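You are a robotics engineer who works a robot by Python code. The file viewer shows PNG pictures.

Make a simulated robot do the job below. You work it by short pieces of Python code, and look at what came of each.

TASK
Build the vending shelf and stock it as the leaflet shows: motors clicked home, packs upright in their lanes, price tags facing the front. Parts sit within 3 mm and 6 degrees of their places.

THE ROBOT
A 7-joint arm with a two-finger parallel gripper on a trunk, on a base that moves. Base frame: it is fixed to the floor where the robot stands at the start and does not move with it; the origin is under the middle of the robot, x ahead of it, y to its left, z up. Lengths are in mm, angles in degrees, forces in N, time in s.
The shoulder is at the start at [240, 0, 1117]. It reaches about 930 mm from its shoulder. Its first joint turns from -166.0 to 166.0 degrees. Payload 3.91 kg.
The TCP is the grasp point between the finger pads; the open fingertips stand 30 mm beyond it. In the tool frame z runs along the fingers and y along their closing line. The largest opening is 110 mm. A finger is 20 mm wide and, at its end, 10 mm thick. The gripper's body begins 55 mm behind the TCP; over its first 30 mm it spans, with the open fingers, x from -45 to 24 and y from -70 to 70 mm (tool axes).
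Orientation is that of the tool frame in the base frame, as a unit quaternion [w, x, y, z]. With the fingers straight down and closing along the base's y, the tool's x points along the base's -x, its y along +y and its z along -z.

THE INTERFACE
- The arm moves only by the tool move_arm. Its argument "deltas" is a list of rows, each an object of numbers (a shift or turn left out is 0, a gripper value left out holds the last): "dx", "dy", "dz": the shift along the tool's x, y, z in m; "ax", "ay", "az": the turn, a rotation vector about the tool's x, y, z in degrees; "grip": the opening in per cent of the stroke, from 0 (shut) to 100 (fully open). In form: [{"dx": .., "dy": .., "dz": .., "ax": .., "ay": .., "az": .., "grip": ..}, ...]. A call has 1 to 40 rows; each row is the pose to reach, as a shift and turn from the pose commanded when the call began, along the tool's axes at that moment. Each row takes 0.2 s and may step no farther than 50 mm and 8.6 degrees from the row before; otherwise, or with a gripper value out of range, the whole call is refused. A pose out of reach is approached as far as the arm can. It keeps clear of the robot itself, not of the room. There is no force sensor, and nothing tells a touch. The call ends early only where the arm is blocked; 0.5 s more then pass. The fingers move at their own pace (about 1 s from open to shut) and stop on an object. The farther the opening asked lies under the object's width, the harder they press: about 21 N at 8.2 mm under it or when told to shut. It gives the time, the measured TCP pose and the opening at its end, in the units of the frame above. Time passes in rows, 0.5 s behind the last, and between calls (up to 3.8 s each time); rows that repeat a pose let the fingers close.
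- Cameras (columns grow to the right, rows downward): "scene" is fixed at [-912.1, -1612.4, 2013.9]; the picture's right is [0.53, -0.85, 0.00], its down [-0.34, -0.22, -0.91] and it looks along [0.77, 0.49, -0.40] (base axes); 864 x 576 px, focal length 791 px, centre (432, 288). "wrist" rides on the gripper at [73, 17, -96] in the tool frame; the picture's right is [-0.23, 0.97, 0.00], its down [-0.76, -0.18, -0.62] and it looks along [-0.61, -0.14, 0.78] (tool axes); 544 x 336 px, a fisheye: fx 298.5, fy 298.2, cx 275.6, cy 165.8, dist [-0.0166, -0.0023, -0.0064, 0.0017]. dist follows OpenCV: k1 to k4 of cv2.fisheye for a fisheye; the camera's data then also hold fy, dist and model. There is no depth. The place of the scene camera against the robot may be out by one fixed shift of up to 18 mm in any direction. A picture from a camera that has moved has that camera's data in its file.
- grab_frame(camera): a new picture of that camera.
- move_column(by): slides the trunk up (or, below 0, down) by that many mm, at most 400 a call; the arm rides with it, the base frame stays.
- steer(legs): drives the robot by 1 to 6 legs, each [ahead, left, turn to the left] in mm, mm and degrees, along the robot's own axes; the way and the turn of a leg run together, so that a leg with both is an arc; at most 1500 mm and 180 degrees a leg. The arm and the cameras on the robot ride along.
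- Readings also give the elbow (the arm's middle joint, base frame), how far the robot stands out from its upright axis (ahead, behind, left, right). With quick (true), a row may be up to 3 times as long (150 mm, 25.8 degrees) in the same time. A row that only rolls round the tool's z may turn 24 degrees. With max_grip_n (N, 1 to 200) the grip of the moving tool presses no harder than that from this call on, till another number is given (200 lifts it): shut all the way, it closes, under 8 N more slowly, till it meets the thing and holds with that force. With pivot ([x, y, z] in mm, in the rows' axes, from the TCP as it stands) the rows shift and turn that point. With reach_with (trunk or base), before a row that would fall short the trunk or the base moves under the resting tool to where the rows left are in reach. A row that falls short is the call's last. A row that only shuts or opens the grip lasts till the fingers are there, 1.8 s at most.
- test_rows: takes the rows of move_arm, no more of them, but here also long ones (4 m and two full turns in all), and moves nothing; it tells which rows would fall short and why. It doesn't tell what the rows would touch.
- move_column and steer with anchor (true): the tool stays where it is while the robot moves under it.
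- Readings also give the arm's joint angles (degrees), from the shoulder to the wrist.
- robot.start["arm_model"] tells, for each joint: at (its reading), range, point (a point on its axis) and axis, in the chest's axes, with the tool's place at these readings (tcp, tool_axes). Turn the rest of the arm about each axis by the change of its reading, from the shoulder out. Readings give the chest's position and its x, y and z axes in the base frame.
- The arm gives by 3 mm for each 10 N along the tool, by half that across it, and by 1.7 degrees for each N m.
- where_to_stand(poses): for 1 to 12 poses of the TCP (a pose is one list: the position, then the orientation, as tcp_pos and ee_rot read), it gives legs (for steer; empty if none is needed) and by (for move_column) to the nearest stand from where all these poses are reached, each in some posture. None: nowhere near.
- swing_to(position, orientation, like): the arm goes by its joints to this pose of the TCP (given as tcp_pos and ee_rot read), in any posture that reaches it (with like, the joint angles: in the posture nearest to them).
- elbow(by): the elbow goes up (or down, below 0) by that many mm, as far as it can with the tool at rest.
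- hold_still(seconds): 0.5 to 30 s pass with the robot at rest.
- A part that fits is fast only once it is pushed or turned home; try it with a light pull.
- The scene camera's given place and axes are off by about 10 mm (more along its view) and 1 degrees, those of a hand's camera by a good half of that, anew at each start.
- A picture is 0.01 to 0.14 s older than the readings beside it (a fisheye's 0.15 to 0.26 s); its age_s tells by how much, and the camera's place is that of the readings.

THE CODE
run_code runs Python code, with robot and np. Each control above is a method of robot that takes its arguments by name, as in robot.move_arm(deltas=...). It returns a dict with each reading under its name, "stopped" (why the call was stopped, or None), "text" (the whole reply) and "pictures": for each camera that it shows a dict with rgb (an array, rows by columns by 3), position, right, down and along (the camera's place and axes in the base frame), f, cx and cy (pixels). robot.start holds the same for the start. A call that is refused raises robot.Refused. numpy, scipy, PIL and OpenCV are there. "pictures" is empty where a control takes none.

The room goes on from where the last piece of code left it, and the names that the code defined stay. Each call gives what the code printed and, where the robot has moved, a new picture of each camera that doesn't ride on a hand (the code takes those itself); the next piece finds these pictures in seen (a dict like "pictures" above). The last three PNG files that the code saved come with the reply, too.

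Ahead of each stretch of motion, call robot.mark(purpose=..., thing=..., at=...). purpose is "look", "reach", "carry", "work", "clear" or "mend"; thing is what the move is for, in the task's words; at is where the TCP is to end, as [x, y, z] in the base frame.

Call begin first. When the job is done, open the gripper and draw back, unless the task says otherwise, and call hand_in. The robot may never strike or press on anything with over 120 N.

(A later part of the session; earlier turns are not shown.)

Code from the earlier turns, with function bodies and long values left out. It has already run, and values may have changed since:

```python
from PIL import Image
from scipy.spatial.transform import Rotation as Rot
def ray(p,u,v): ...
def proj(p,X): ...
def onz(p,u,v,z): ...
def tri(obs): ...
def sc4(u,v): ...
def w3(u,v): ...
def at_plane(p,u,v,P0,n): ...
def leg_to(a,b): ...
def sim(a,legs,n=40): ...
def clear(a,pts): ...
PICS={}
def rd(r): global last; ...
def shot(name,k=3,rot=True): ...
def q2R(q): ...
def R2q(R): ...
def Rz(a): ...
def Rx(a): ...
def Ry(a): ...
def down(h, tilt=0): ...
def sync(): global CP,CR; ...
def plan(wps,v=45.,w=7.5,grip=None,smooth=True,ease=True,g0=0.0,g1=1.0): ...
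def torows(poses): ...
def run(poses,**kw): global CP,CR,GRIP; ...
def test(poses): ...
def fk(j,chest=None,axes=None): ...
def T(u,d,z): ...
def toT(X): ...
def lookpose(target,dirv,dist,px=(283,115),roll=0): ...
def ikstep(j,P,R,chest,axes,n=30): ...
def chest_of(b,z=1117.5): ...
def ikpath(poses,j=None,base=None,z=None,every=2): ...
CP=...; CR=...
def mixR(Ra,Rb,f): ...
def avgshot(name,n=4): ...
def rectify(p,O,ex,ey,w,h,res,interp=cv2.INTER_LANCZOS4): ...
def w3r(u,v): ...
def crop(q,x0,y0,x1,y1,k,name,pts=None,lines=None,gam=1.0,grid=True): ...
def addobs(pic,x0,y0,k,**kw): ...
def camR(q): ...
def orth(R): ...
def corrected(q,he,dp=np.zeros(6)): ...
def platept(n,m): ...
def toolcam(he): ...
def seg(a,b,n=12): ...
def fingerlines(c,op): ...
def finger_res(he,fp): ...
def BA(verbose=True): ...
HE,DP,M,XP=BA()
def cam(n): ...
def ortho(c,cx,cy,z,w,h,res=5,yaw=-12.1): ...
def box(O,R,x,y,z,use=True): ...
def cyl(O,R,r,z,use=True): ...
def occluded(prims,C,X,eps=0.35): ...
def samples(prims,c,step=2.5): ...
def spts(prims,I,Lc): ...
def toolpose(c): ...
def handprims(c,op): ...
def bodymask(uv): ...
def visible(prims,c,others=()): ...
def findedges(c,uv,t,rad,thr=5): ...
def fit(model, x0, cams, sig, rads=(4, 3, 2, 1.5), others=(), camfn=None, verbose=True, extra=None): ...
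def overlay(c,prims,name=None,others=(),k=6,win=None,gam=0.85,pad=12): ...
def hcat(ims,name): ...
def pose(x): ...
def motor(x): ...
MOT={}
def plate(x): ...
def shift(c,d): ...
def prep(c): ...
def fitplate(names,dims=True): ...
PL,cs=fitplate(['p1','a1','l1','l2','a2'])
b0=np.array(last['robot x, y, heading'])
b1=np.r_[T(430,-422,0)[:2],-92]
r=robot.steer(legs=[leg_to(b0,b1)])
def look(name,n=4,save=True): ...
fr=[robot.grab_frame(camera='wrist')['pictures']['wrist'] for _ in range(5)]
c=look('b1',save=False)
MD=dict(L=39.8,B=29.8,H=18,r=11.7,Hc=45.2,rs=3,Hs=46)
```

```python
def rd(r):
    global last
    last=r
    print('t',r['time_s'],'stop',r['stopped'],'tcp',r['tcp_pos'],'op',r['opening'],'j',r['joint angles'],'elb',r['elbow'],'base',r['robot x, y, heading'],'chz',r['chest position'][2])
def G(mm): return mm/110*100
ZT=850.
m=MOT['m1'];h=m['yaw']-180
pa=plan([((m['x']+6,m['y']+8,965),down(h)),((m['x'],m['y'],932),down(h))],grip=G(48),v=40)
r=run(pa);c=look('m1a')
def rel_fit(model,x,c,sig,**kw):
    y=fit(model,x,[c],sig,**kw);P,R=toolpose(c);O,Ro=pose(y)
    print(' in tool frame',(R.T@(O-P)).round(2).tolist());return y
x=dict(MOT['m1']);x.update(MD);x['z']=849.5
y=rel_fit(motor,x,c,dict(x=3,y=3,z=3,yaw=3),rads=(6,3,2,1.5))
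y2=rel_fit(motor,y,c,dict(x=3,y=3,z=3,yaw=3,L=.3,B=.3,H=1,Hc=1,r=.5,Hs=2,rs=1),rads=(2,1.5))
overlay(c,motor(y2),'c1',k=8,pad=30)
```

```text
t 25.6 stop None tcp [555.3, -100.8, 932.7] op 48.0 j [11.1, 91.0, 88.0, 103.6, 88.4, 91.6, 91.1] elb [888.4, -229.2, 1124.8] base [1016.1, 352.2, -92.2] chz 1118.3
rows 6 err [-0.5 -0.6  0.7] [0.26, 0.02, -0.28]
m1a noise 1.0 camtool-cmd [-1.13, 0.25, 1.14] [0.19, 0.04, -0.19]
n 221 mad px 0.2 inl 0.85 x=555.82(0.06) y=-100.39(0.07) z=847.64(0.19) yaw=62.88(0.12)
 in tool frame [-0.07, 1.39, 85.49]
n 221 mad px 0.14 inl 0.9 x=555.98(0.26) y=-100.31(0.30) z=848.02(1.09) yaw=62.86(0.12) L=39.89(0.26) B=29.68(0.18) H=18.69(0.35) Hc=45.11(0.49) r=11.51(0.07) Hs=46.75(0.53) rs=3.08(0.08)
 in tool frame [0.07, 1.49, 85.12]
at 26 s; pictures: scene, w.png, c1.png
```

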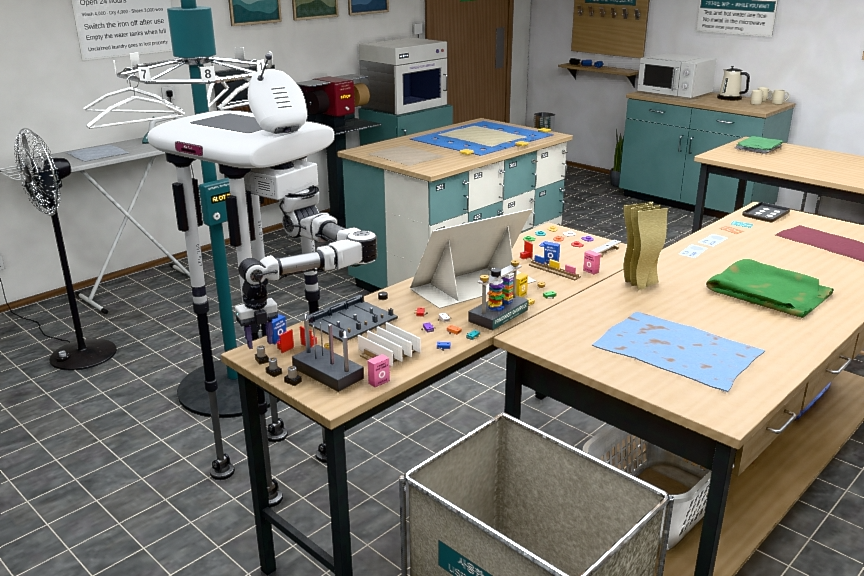

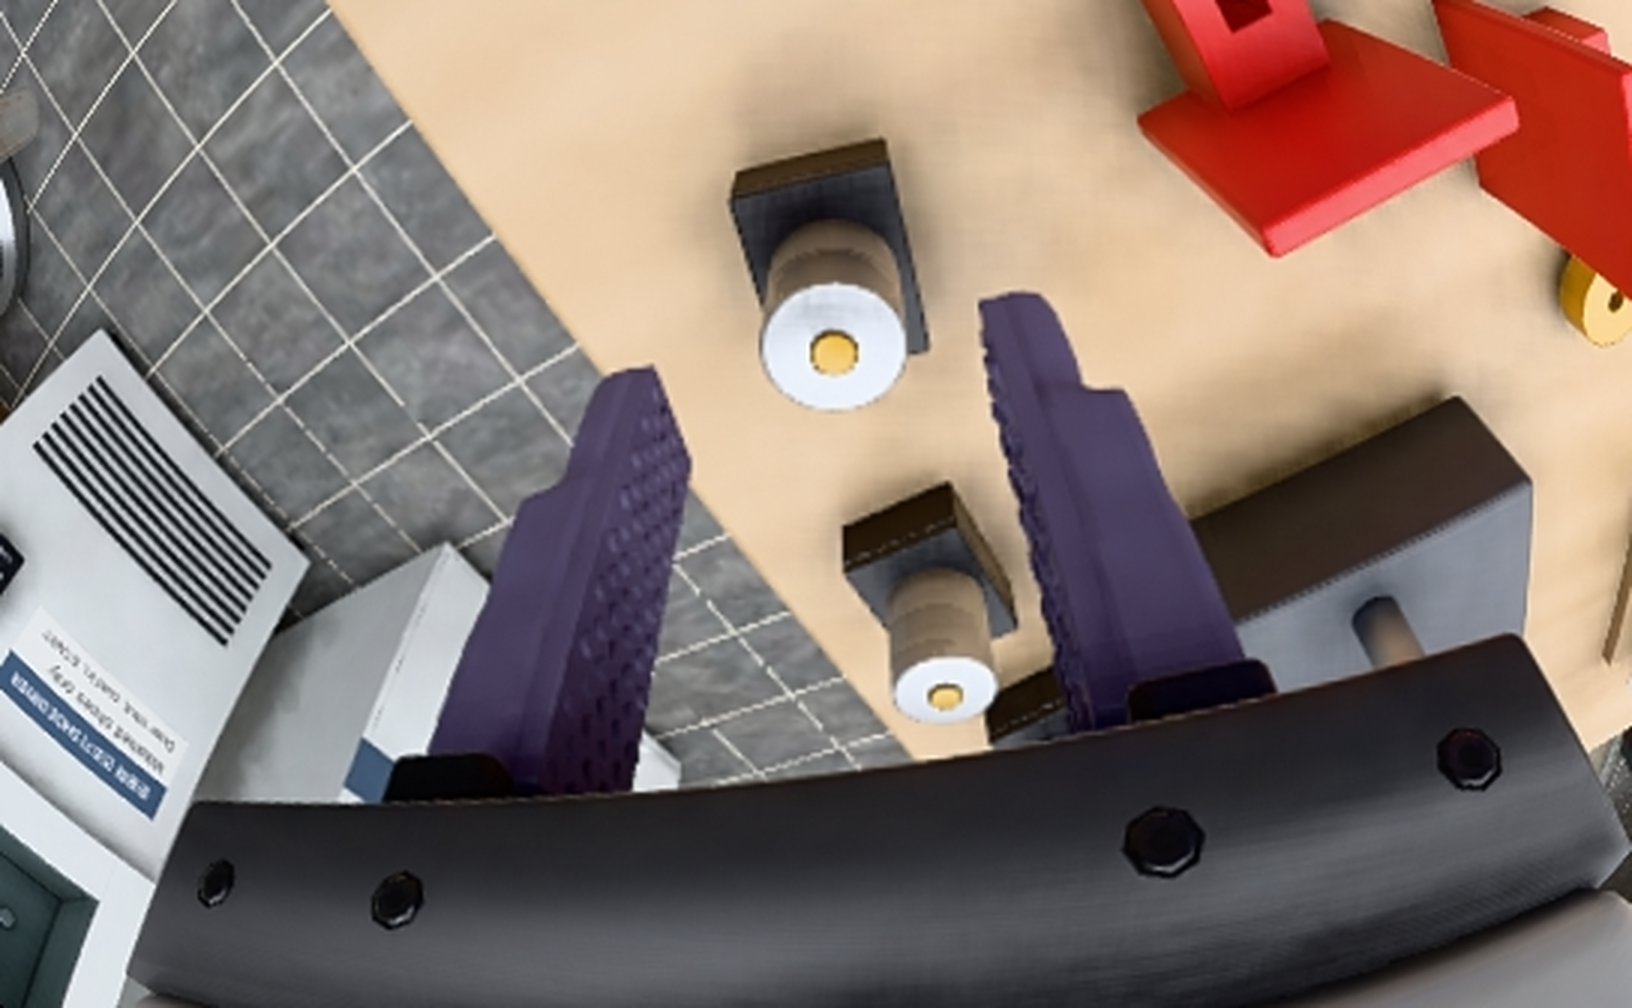

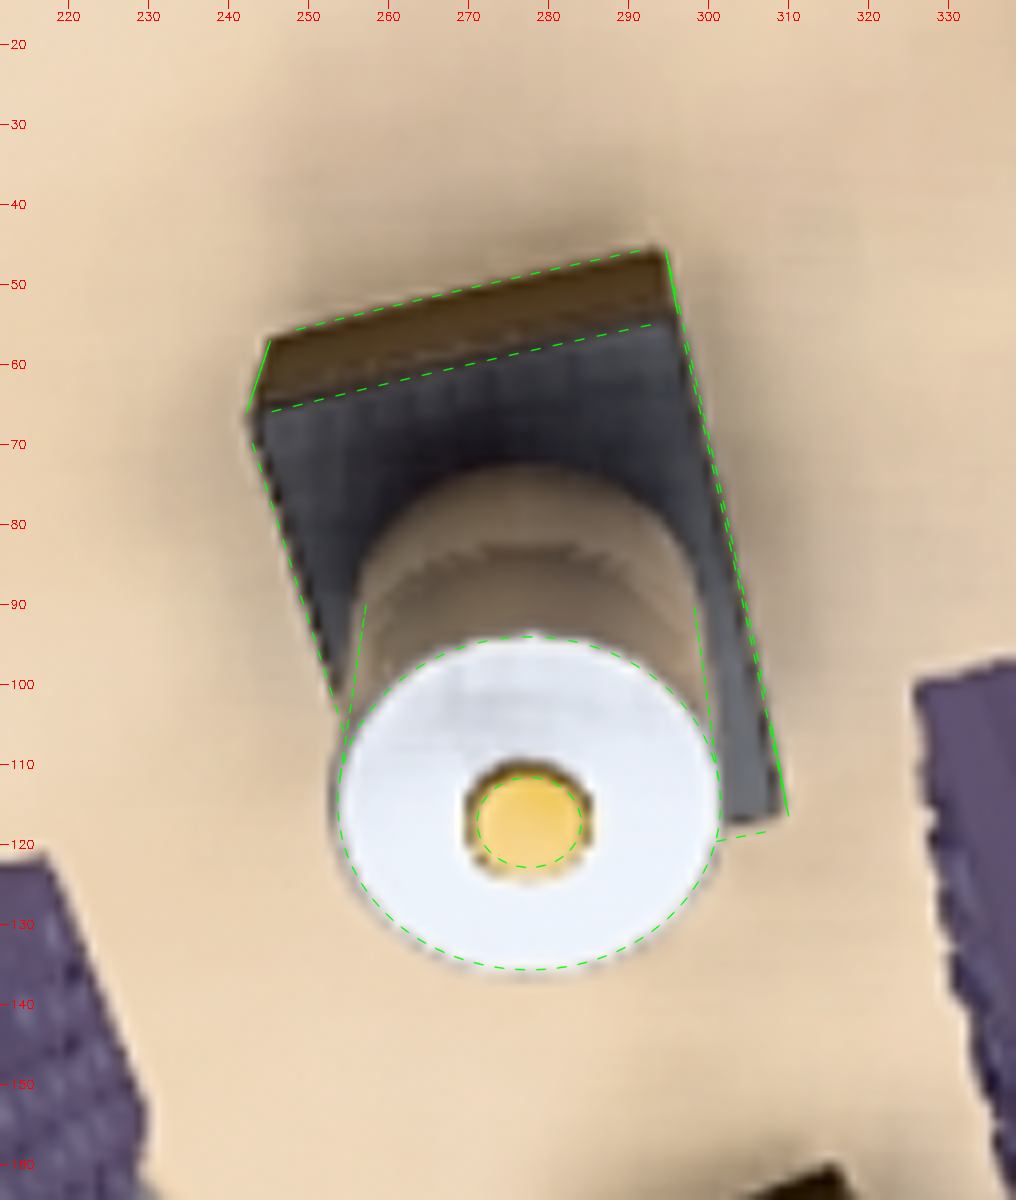

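```python
tg=CP+CR@np.array([0,1.3,0])+np.array([0,0,-49.]);Rg=down(62.9-180)
pa=plan([(tg,Rg)],v=25)
r=run(pa+[(tg,Rg,0)]);c=look('m1b')
MD=dict(L=39.6,B=29.7,H=18.3,r=11.55,Hc=44.8,rs=3.1,Hs=46.4)
x=dict(y2);x.update(MD,rx=0,ry=0)
y=rel_fit(motor,x,c,dict(x=3,y=3,z=3,yaw=3,rx=2,ry=2),rads=(7,4,2,1.5))
overlay(c,motor(y),'c1',k=8,pad=30)
```

```text
t 27.6 stop None tcp [555.6, -102.2, 882.7] op 29.8 j [10.6, 87.7, 92.7, 103.9, 92.8, 87.8, 90.5] elb [894.0, -232.7, 1101.6] base [1016.1, 352.2, -92.2] chz 1118.3
rows 4 err [-1.4 -1.4 -0.3] [0.16, -0.04, 0.03]
m1b noise 9.7 camtool-cmd [0.93, -1.05, -0.74] [0.07, 0.04, -0.06]
n 224 mad px 0.27 inl 0.77 x=557.95(0.09) y=-101.22(0.06) z=847.86(0.12) yaw=62.34(0.24) rx=0.38(0.12) ry=-0.40(0.10)
 in tool frame [0.57, -0.2, 34.39]
at 28 s; pictures: scene, w.png, c1.png
```

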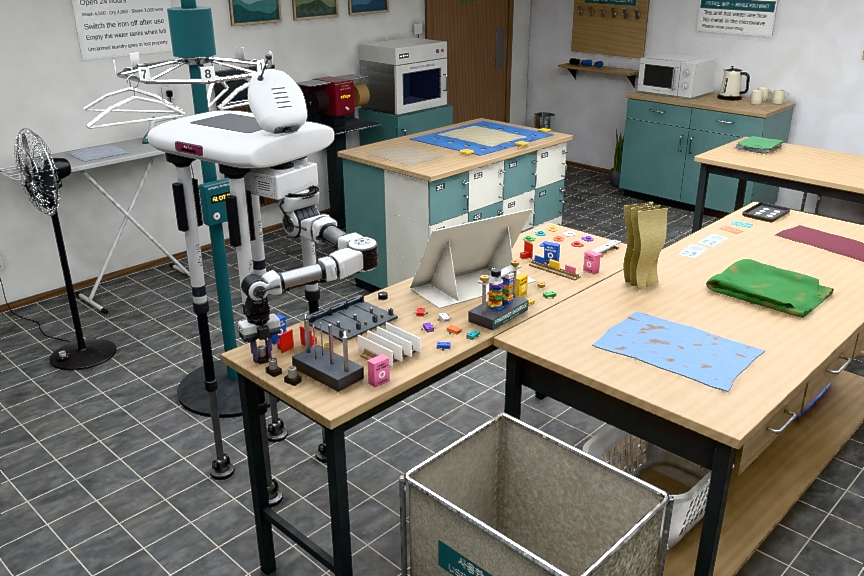

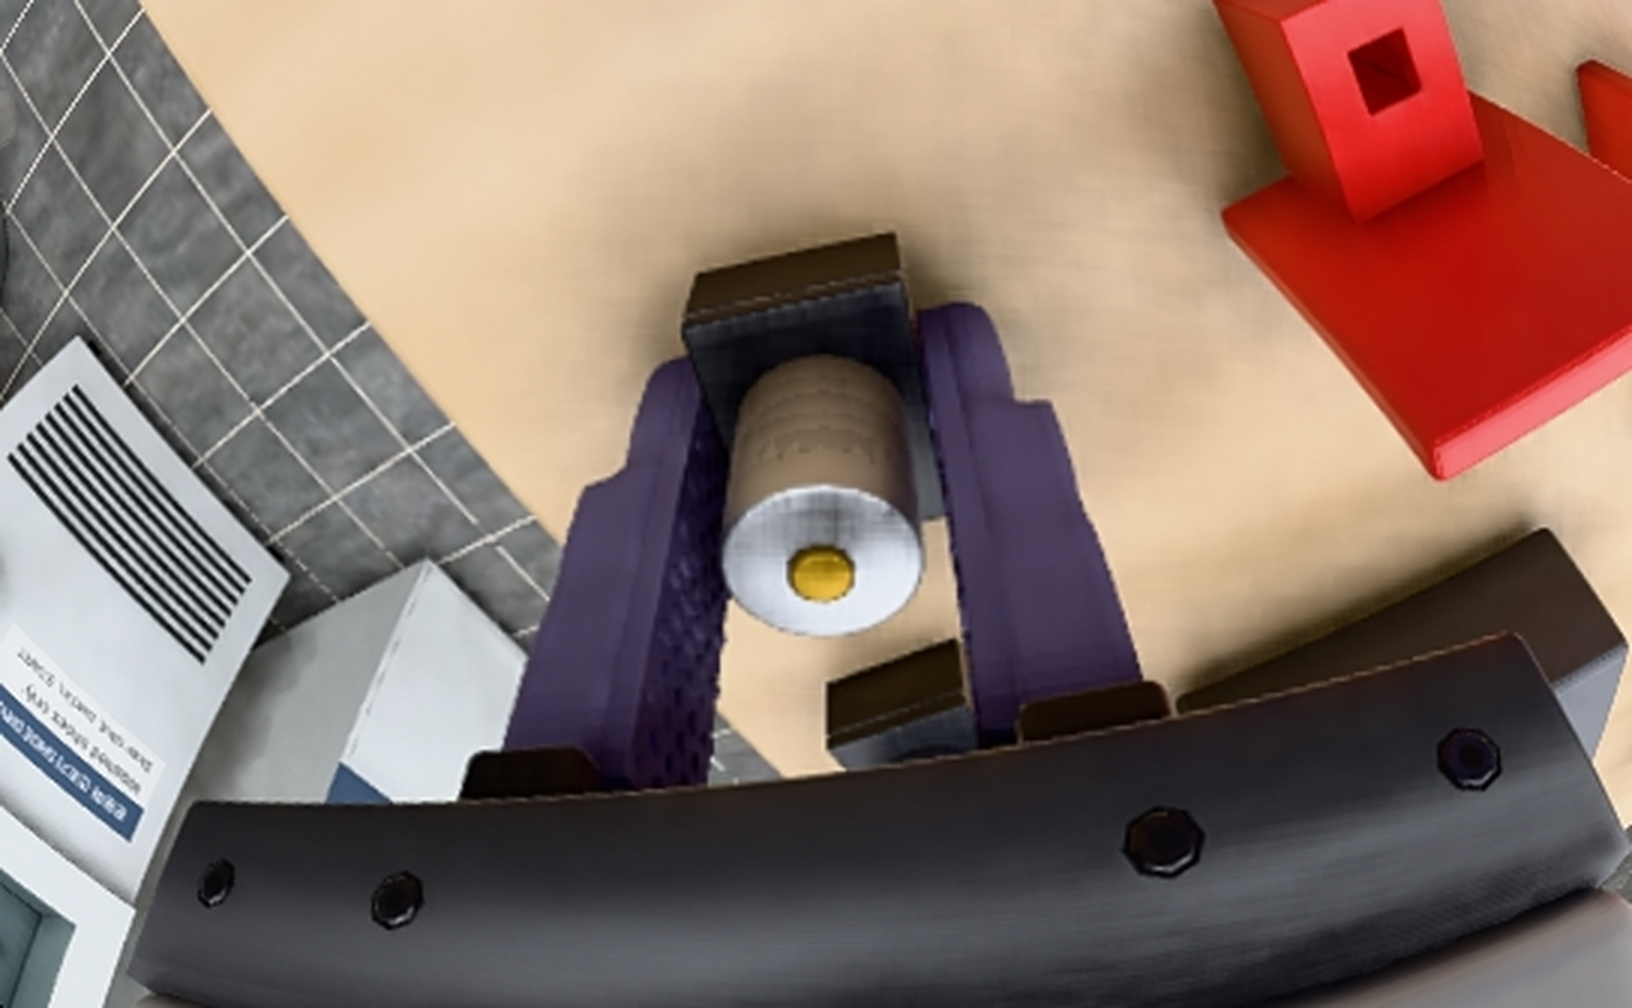

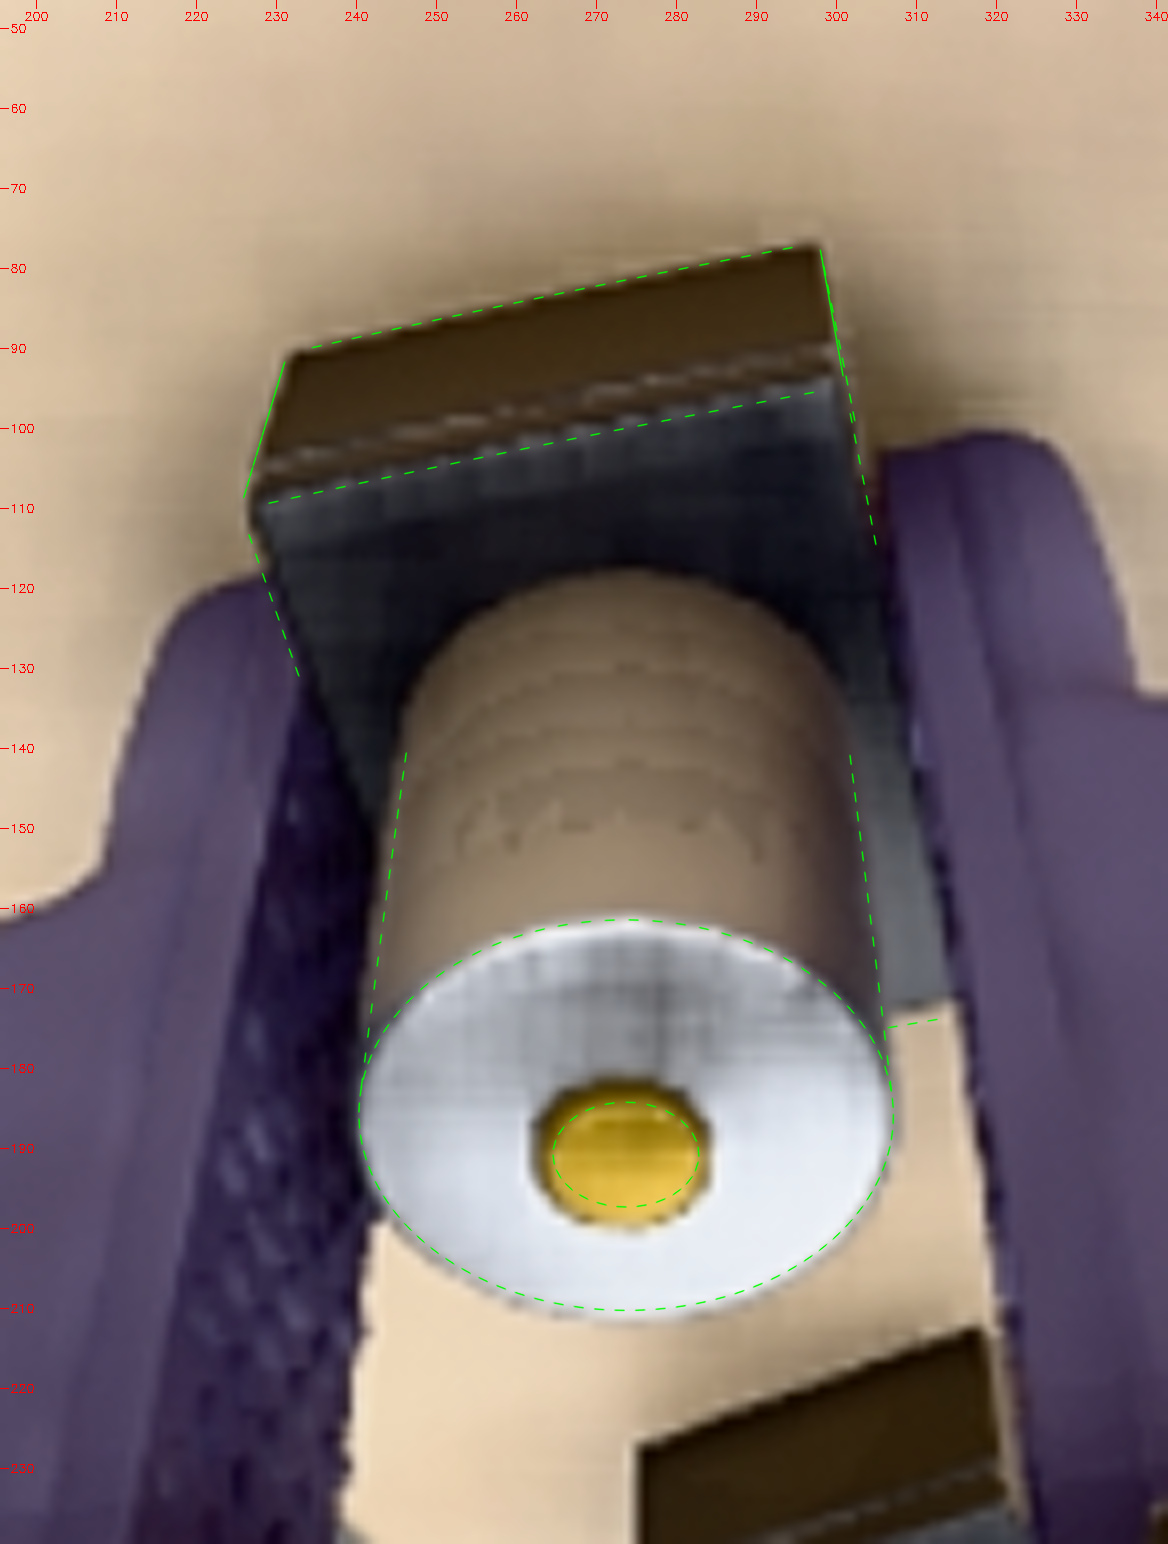

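```python
_samples0=samples
def samples(prims,c,step=2.5):
    I,Lc,Tg=_samples0(prims,c,step)
    keep=np.ones(len(I),bool)
    for i,p in enumerate(prims):
        if p[4]=='side': keep&=~((I==i)&(Tg[:,2]==0))
    return I[keep],Lc[keep],Tg[keep]
BEV=0.0
def bevel_off(prims,I,Lc,Tg,C):
    # pull edge samples of bevelled boxes in to where the silhouette of a rounded edge lies
    return 0
def motor(x):
    O,R=pose(x);b=x['b']
    return [box(O,R,(-20+b,20-b),(-15+b,15-b),(b,x['H']-b)),cyl(O,R,12,(x['H'],x['Hc']-1),'side'),cyl(O,R,x['r'],(x['Hc']-1,x['Hc']),'top'),cyl(O,R,3.5,(x['Hc'],x['Hc']+2),False)]
MD=dict(b=0.25,H=18,r=11.55,Hc=44.6)
for n in['m1a','m1b']:
    c=prep(cam(n));x=dict(y);x.update(MD,rx=0,ry=0)
    if n=='m1a': x.update(x=555.9,y=-100.3,z=848.5)
    yy=rel_fit(motor,x,c,dict(x=3,y=3,z=3,yaw=3,b=.15,H=1,r=.5,Hc=1),rads=(4,2,1.5,1.5))
overlay(c,motor(yy),'c1',k=8,pad=10)
```

```text
n 211 mad px 0.13 inl 0.99 x=556.29(0.18) y=-99.91(0.21) z=848.87(0.71) yaw=62.86(0.12) b=0.25(0.07) H=18.94(0.35) r=11.41(0.06) Hc=45.16(0.30)
 in tool frame [0.56, 1.58, 84.27]
n 209 mad px 0.2 inl 0.86 x=557.77(0.15) y=-101.74(0.16) z=846.83(0.37) yaw=62.93(0.12) b=0.07(0.05) H=17.89(0.17) r=11.53(0.04) Hc=45.60(0.18)
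 in tool frame [0.01, -0.12, 35.43]
at 28 s; pictures: c1.png
```

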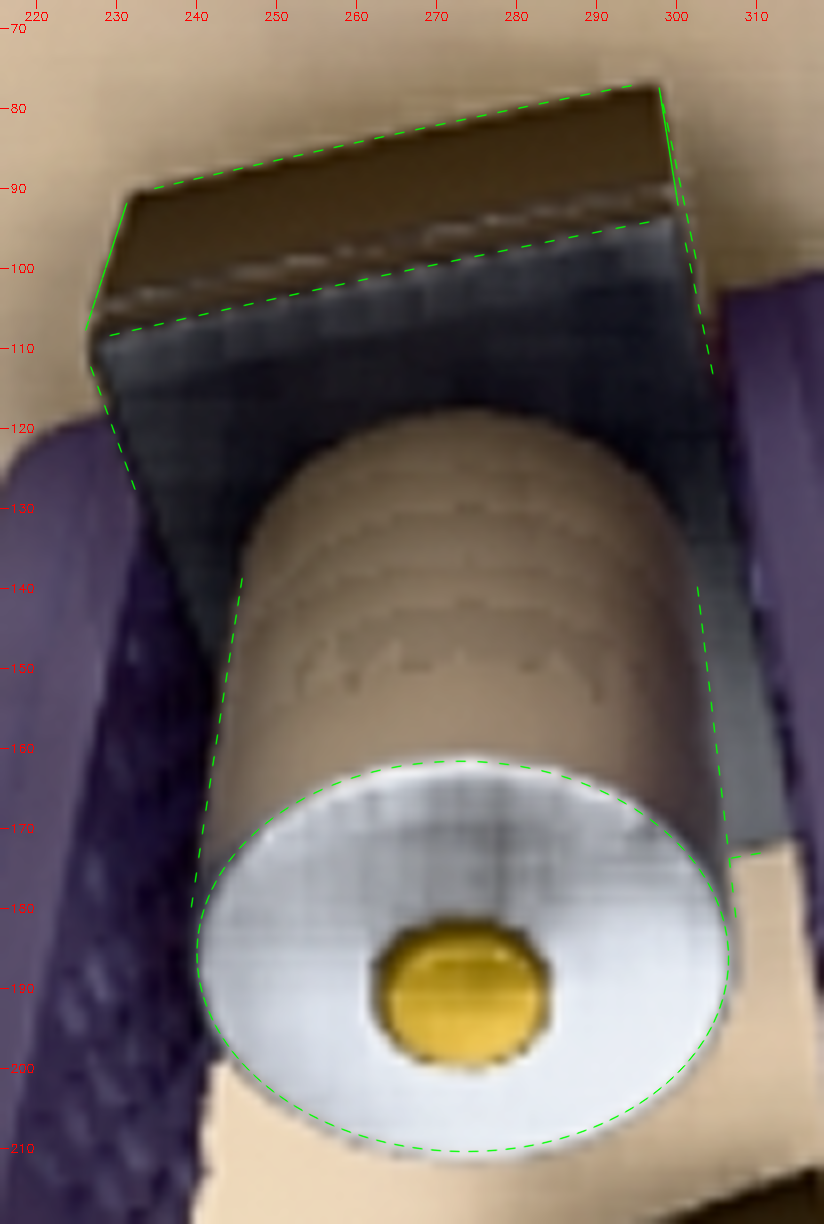

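```python
def PP(x,y,z,pl=None):
    O,R=pose(pl or PL);return O+R@np.array([x,y,z],float)
HP=PL['yaw']
HELD=np.array([0.3,-0.1,35.2])
Rg=down(HP);tg=PP(70,-PL['dpin'],20)-Rg@HELD
robot.mark(purpose='carry',thing='first motor',at=(tg-[0,0,20]).round().tolist())
R0=CR.copy()
pa=plan([(CP+[0,0,45],None),(CP+[45,-12,92],mixR(R0,Rg,0.15)),(tg+[-70,25,50],mixR(R0,Rg,0.88)),(tg+[0,0,12],Rg),(tg,Rg)])
ikpath(pa,every=4);t=test(pa)
if 'every row' in t['text']:
    r=run(pa);c=look('m1c')
    xp=fit(plate,PL,[c],dict(x=3,y=3,z=3,yaw=.5,),rads=(5,3,2,1.5),others=motor(dict(MD,x=tg[0],y=tg[1],z=tg[2]-35,yaw=HP)))
    overlay(c,plate(xp),'c1',k=4,win=(40,0,500,280))
```

```text
0 tcpT [ 68.8 110.5 904.9] j [ 10.6  89.3  90.7 104.2  90.8  89.5  90.2] elbT [ 425.1  173.6 1113.8] e 0.0
4 tcpT [147.5 117.5 974.9] j [ -1.9  94.5  83.4 115.1  83.1  94.   66. ] elbT [ 503.8  173.2 1150.5] e 0.0
8 tcpT [254.8 138.2 973.2] j [-20.3  94.4  82.4 125.4  82.   93.6  44.8] elbT [ 615.5  143.8 1150.6] e 0.0
12 tcpT [377.7 163.9 968.2] j [-41.6  93.6  82.1 130.5  82.2  93.6  31.9] elbT [ 725.6   68.3 1145.6] e 0.0
16 tcpT [490.5 181.8 915.9] j [-59.1  89.2  89.2 130.1  90.1  91.2  29.2] elbT [ 790.8  -19.9 1113.6] e 0.0
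every row is in reach
t 31.5 stop None tcp [957.3, -252.5, 913.4] op 29.8 j [-59.4, 88.4, 88.9, 130.3, 90.6, 91.8, 29.4] elb [1289.6, -115.4, 1113.2] base [1016.0, 352.2, -92.2] chz 1118.3
rows 17 err [ 0.8  0.3 -2.5] [-0.11, 0.01, -0.23]
m1c noise 2.0 camtool-cmd [-0.04, -0.39, -0.83] [-0.07, -0.03, -0.24]
n 579 mad px 0.28 inl 0.8 x=898.88(0.03) y=-188.26(0.04) z=859.48(0.04) yaw=-11.97(0.03)
at 31 s; pictures: scene, w.png, c1.png
```

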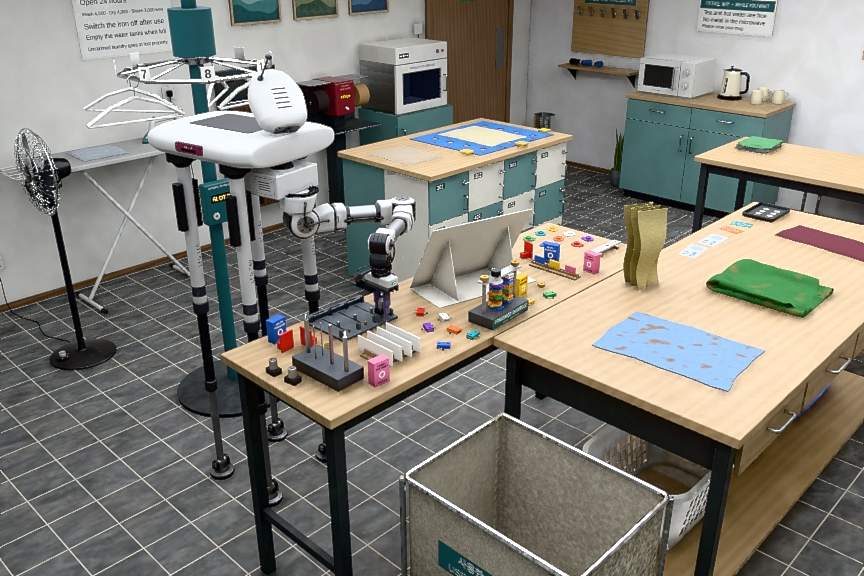

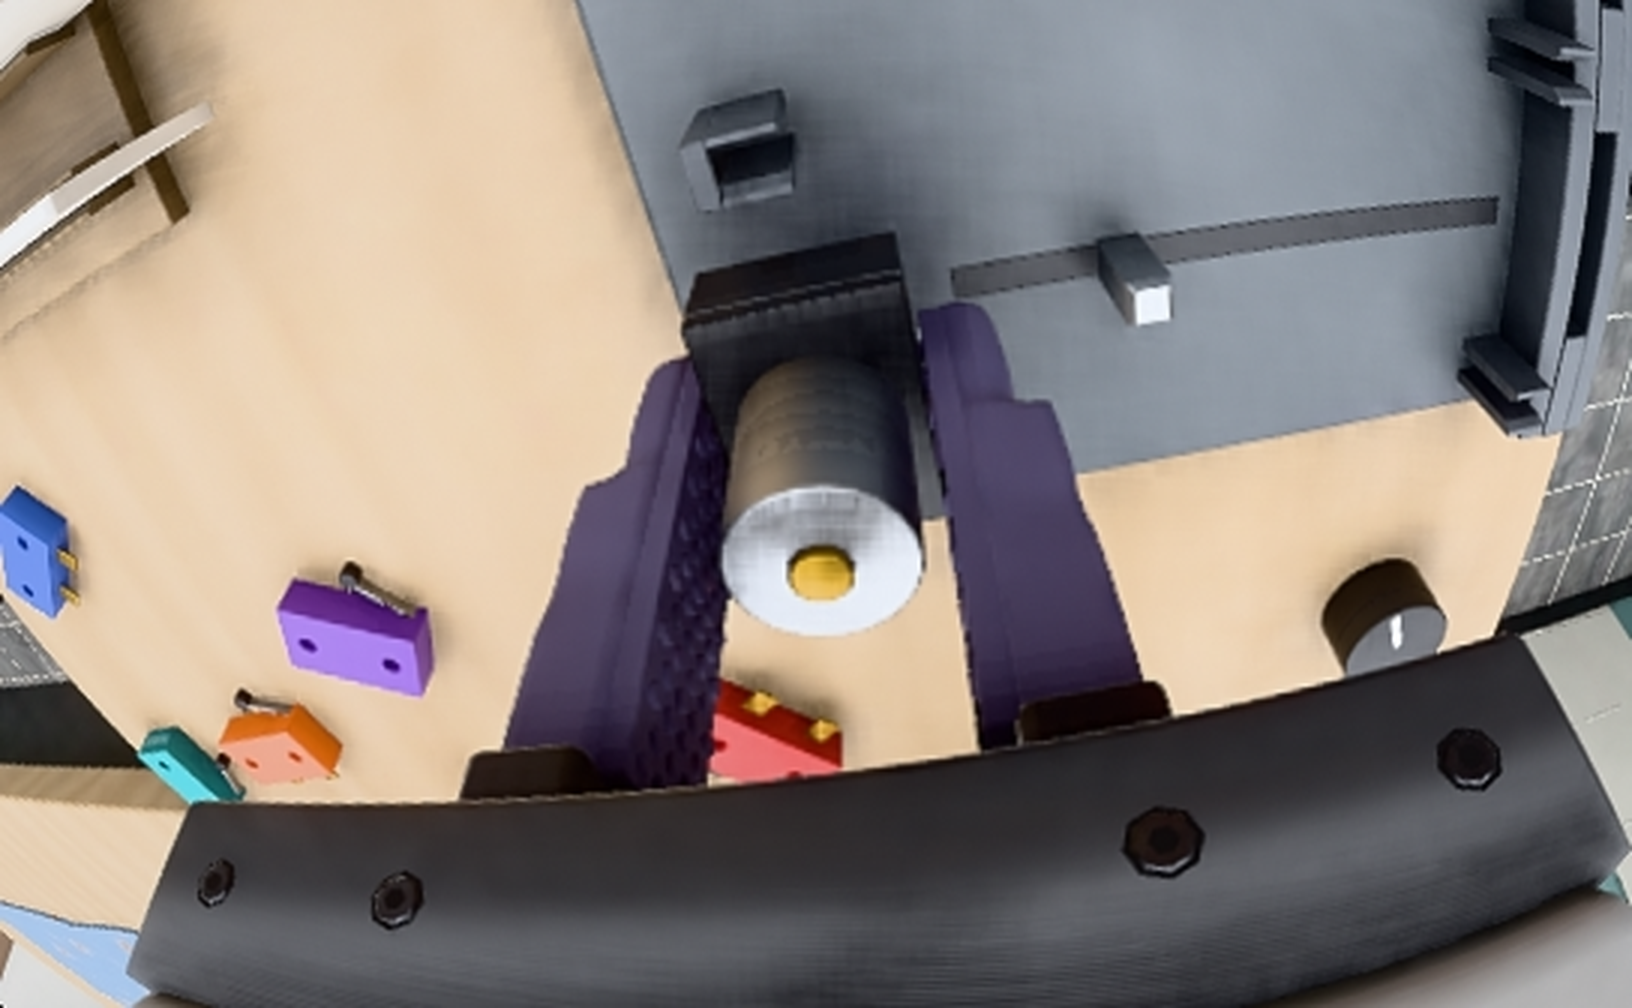

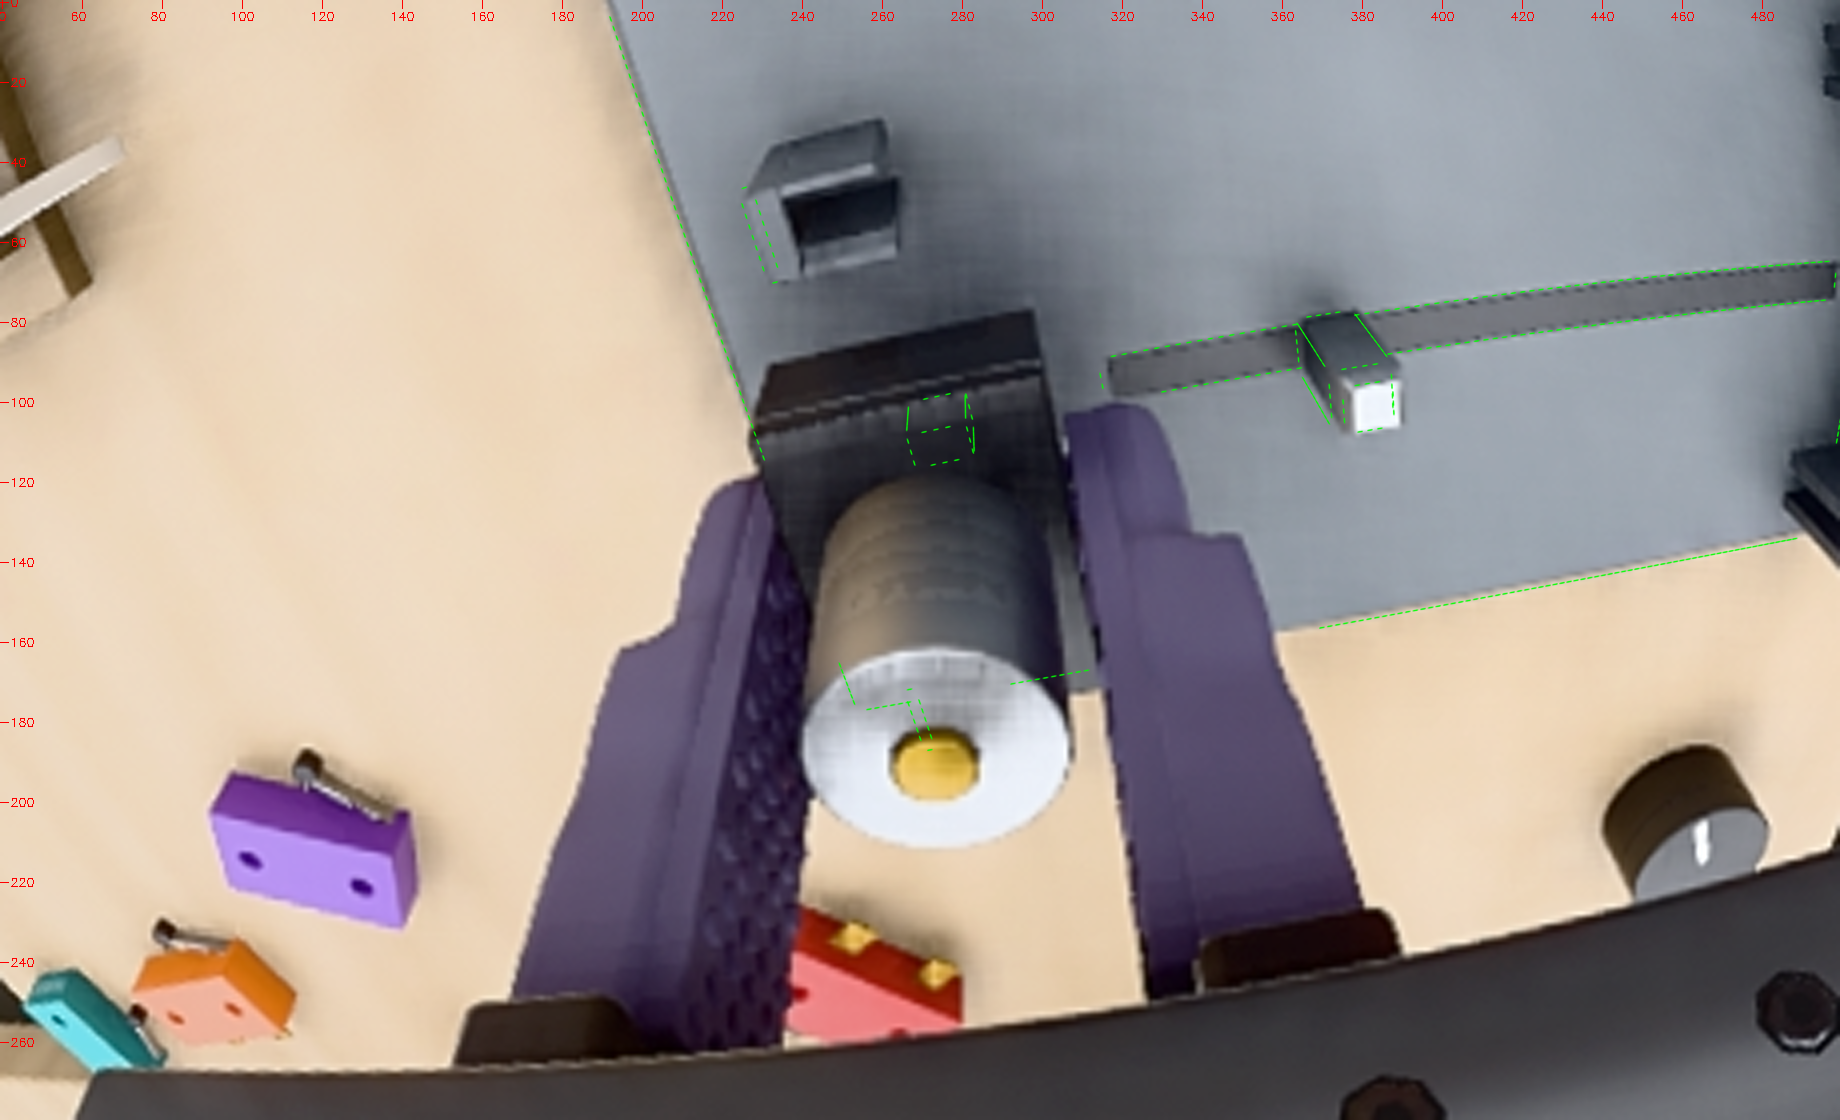

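```python
def visible(prims,c,others=()):
    I,Lc,Tg=samples(prims,c);X,R=spts(prims,I,Lc);uv=proj(c,X)
    ex=list(others)+handprims(c,c.get('op',110))
    if c.get('held') is not None:
        P,Rt=toolpose(c);ex+=[(k,P+Rt@cc,h+1.0,Rt@Rr,False) for k,cc,h,Rr,_ in c['held']]
    ok=(uv[:,0]>4)&(uv[:,0]<539)&(uv[:,1]>3)&bodymask(uv)&~occluded(list(prims)+ex,c['position'],X)
    t=proj(c,X+0.3*np.einsum('nij,nj->ni',R,Tg))-uv;t/=np.maximum(np.linalg.norm(t,axis=1),1e-9)[:,None]
    return I[ok],Lc[ok],uv[ok],t[ok]
def intool(c,prims):
    P,R=toolpose(c);return [(k,R.T@(cc-P),h,R.T@Rr,u) for k,cc,h,Rr,u in prims]
def heldguess(c,off,dyaw=0):
    P,R=toolpose(c);O=P+R@np.array(off);Ro=R@np.diag([-1.,1,-1])@Rz(dyaw);e=Rot.from_matrix(Ro).as_euler('ZYX',degrees=True)
    return dict(x=O[0],y=O[1],z=O[2],yaw=e[0],ry=e[1],rx=e[2])
c=prep(cam('m1c'));MD=dict(b=0.15,H=18.2,r=11.5,Hc=45.4)
ym=rel_fit(motor,dict(MD,**heldguess(c,HELD)),c,dict(x=2,y=2,z=2,yaw=1),rads=(2,1.5,1.5))
PICS['m1c']['held']=intool(c,motor(ym))
def fitplate(names,dims=True,fixed=('pitch',),verbose=True):
    cs=[prep(cam(n)) for n in names];x0=dict(PL);sig=dict(x=2,y=2,z=2,yaw=1)
    if dims: sig.update({k:1 for k in['W','pitch','db','drb','drf','hr','sy','sw','sl','stw','dse','dsf','pw','pt','hpost','nw','nl','dpin','hpin','cb','cw','hc','co'] if k not in fixed})
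    for i in range(len(cs)):
        for j in range(6): x0[f'c{i}_{j}']=0.;sig[f'c{i}_{j}']=0.9 if j<3 else 0.15
    cf=lambda x,i:shift(cs[i],[x[f'c{i}_{j}'] for j in range(6)])
    x=fit(plate,x0,cs,sig,rads=(3.5,2,1.5,1.5),camfn=cf,verbose=verbose)
    return {k:x[k] for k in PL},[cf(x,i) for i in range(len(cs))]
PL['pitch']=70.;PL['cb']=60.5
PL2,cs=fitplate(['p1','a1','l2','a2','b1','m1c'])
overlay(cs[-1],plate(PL2),'c1',k=5,win=(180,0,544,200))
hcat([overlay(cs[0],plate(PL2),k=12,win=(250,120,310,180)),overlay(cs[4],plate(PL2),k=12,win=(480,90,544,150))],'c2')
```

```text
n 216 mad px 0.22 inl 0.93 x=955.97(0.05) y=-253.21(0.03) z=880.51(0.08) yaw=-12.68(0.12)
 in tool frame [0.53, -0.05, 34.56]
n 2269 mad px 0.17 inl 0.94 x=899.34(0.44) y=-187.68(0.44) z=860.66(0.47) yaw=-12.11(0.06) W=117.40(0.05) db=77.52(0.10) drb=90.32(0.09) drf=110.30(0.12) hr=15.83(0.08) sy=100.43(0.09) sw=7.64(0.07) sl=45.40(0.24) stw=3.20(0.02) dse=30.55(0.18) dsf=85.05(0.15) pw=3.93(0.03) pt=3.05(0.06) hpost=19.59(0.12) nw=2.29(0.09) nl=3.74(0.14) dpin=52.29(0.16) hpin=12.45(0.23) cb=59.98(0.12) cw=63.43(0.19) hc=22.44(0.18) co=4.82(0.16) c0_0=0.39(0.47) c0_1=0.20(0.46) c0_2=0.25(0.48) c0_3=-0.13(0.06) c0_4=-0.10(0.05) c0_5=0.09(0.07) c1_0=1.13(0.58) c1_1=0.54(0.55) c1_2=-0.44(0.66) c1_3=-0.14(0.07) c1_4=0.06(0.08) c1_5=0.04(0.07) c2_0=-0.62(0.76) c2_1=-0.02(0.71) c2_2=0.24(0.68) c2_3=-0.20(0.09) c2_4=-0.16(0.07) c2_5=0.11(0.08) c3_0=-0.25(0.69) c3_1=-0.48(0.71) c3_2=-0.41(0.81) c3_3=-0.02(0.11) c3_4=0.02(0.11) c3_5=0.12(0.12) c4_0=0.10(0.60) c4_1=0.21(0.50) c4_2=-0.21(0.67) c4_3=-0.08(0.08) c4_4=0.08(0.11) c4_5=0.00(0.08) c5_0=-0.89(0.46) c5_1=-0.39(0.47) c5_2=0.57(0.47) c5_3=0.08(0.07) c5_4=-0.45(0.05) c5_5=-0.07(0.07)
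at 31 s; pictures: c1.png, c2.png
```

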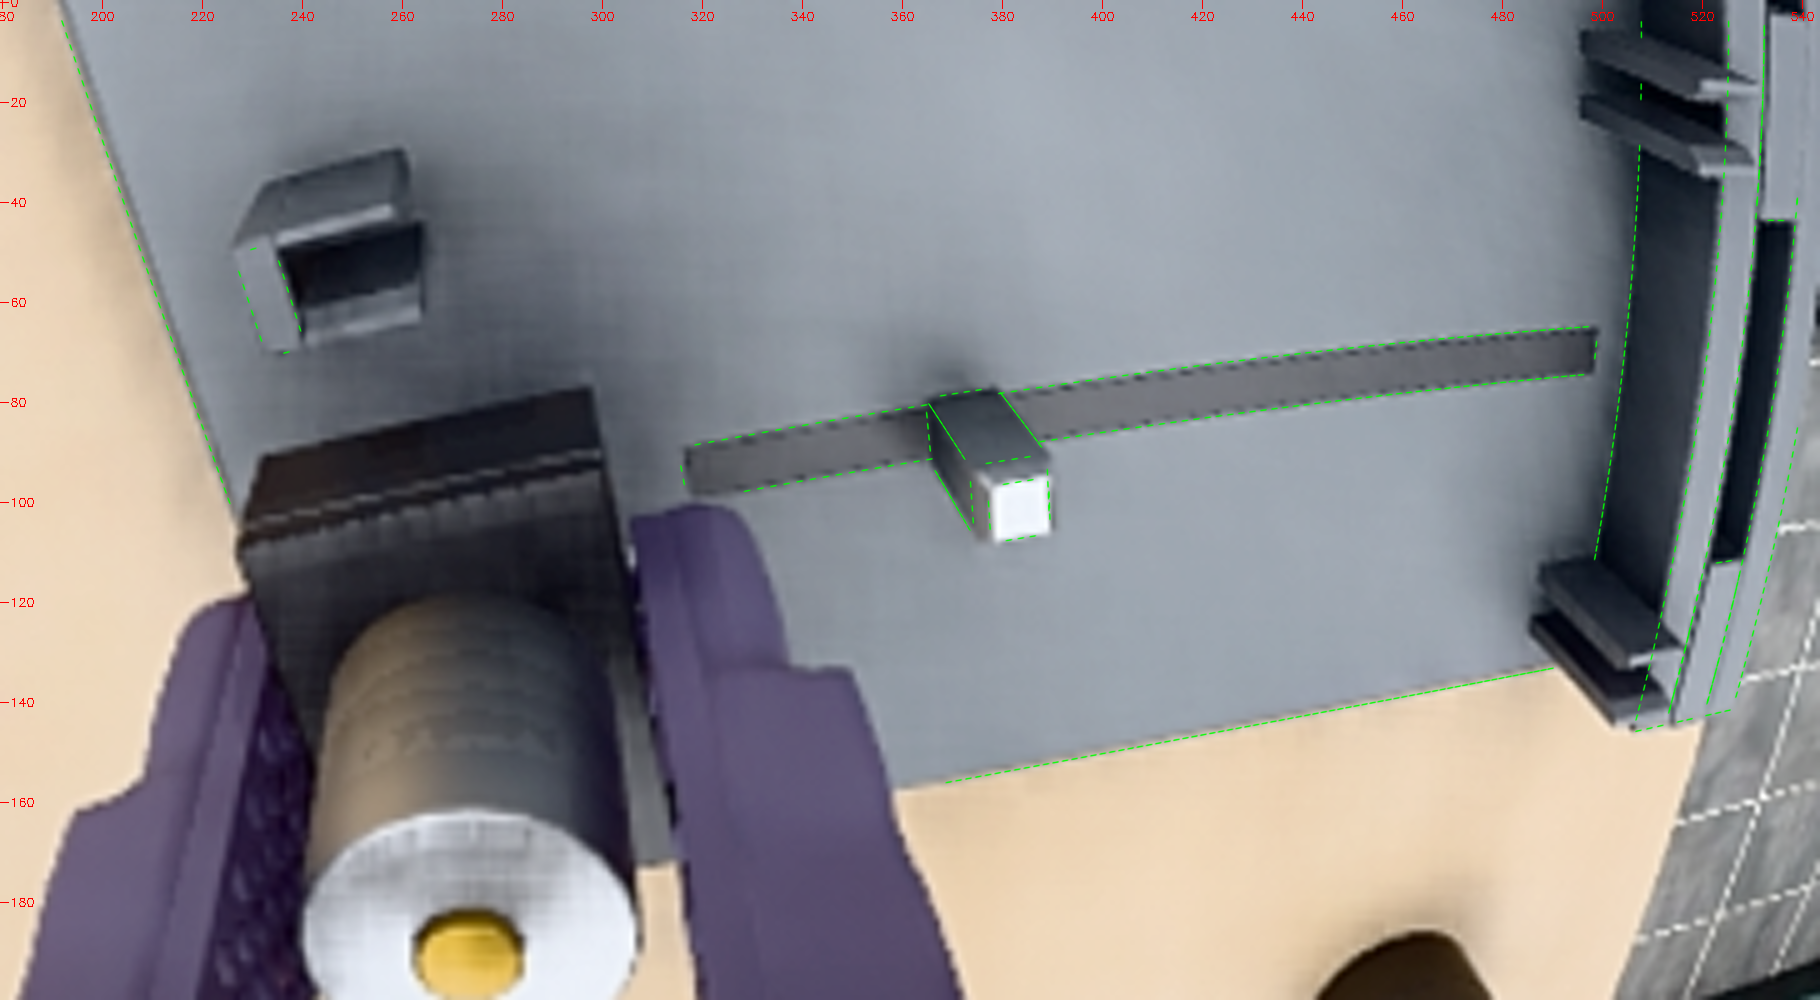

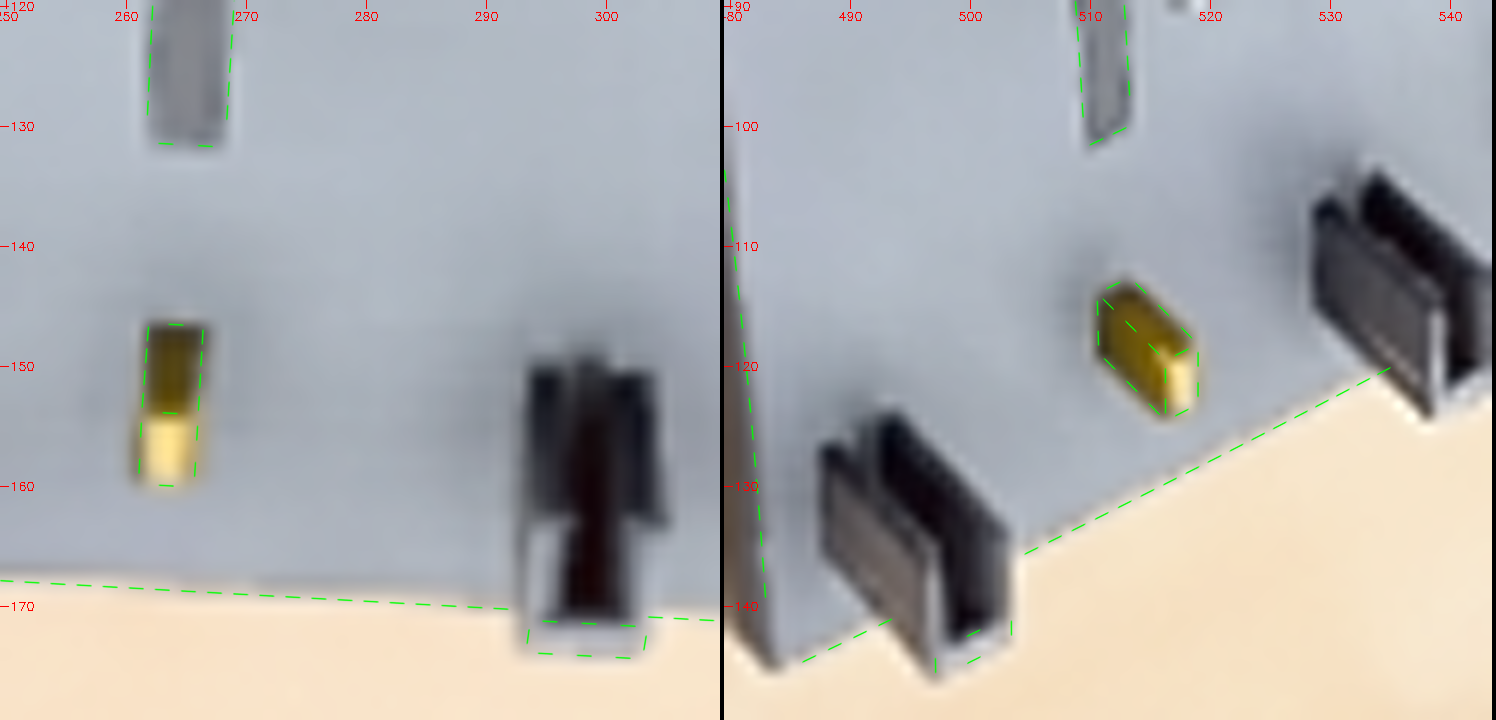

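```python
PL=dict(PL2);PL.update(hf=22,ff=79.5)
def fitall(names):
    global HE
    base=[prep(dict(PICS[n])) for n in names];x0=dict(PL);sig=dict(x=2,y=2,z=2,yaw=1)
    sig.update({k:0.5 for k in['W','db','drb','drf','hr','sy','sw','sl','stw','dse','dsf','pw','pt','hpost','nw','nl','dpin','hpin','cb','cw','hc','co']})
    for j in range(6): x0[f'h{j}']=HE[j];sig[f'h{j}']=1.5 if j<3 else 0.25
    for j,v in enumerate([9.3,55.05,30,9.8]): x0[f'f{j}']=v;sig[f'f{j}']=5
    for i,n in enumerate(names):
        for j in range(6): x0[f'c{i}_{j}']=0.;sig[f'c{i}_{j}']=0.9 if j<3 else 0.1
    hh=lambda x:np.array([x[f'h{j}'] for j in range(6)])
    cf=lambda x,i:corrected(base[i],hh(x),np.array([x[f'c{i}_{j}'] for j in range(6)]))
    x=fit(plate,x0,base,sig,rads=(3,2,1.5,1.5),camfn=cf,extra=lambda x:finger_res(hh(x),[x[f'f{j}'] for j in range(4)]))
    return x,hh(x)
names=['p1','a1','l2','a2','b1','m1c']
x,he=fitall(names);print(HE.round(2).tolist(),he.round(2).tolist())
```

```text
n 2244 mad px 0.16 inl 0.94 x=899.22(0.44) y=-187.82(0.49) z=861.09(0.72) yaw=-12.05(0.08) W=117.44(0.05) db=77.66(0.10) drb=90.42(0.08) drf=110.35(0.12) hr=15.73(0.08) sy=100.72(0.09) sw=7.88(0.07) sl=45.44(0.18) stw=3.21(0.02) dse=30.61(0.18) dsf=85.11(0.14) pw=3.94(0.03) pt=3.05(0.05) hpost=19.56(0.11) nw=2.39(0.08) nl=3.68(0.13) dpin=52.30(0.14) hpin=12.74(0.20) cb=60.01(0.11) cw=63.50(0.20) hc=22.66(0.17) co=4.49(0.15) h0=-1.97(0.34) h1=0.63(0.22) h2=9.81(0.62) h3=0.25(0.05) h4=-0.43(0.06) h5=-0.14(0.08) f0=9.23(0.16) f1=55.19(0.23) f2=29.97(0.46) f3=9.46(0.32) c0_0=-0.27(0.46) c0_1=-0.68(0.45) c0_2=0.24(0.47) c0_3=0.00(0.06) c0_4=0.05(0.06) c0_5=0.04(0.05) c1_0=1.70(0.56) c1_1=0.45(0.60) c1_2=-0.71(0.63) c1_3=0.05(0.07) c1_4=0.02(0.07) c1_5=0.08(0.06) c2_0=-0.71(0.76) c2_1=0.67(0.72) c2_2=-0.13(0.67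) c2_3=-0.03(0.08) c2_4=-0.13(0.07) c2_5=-0.03(0.08) c3_0=-0.24(0.63) c3_1=-0.01(0.67) c3_2=-0.59(0.80) c3_3=0.03(0.09) c3_4=0.03(0.09) c3_5=0.09(0.09) c4_0=-0.07(0.59) c4_1=0.09(0.56) c4_2=-0.27(0.62) c4_3=0.03(0.07) c4_4=0.02(0.08) c4_5=-0.07(0.07) c5_0=-0.37(0.54) c5_1=-0.49(0.49) c5_2=1.37(0.46) c5_3=0.06(0.07) c5_4=-0.16(0.07) c5_5=-0.07(0.06)
[-2.68, 0.86, 9.6, 0.33, -0.14, -0.07] [-1.97, 0.63, 9.81, 0.25, -0.43, -0.14]
at 31 s; pictures: none, as the robot has not moved
```

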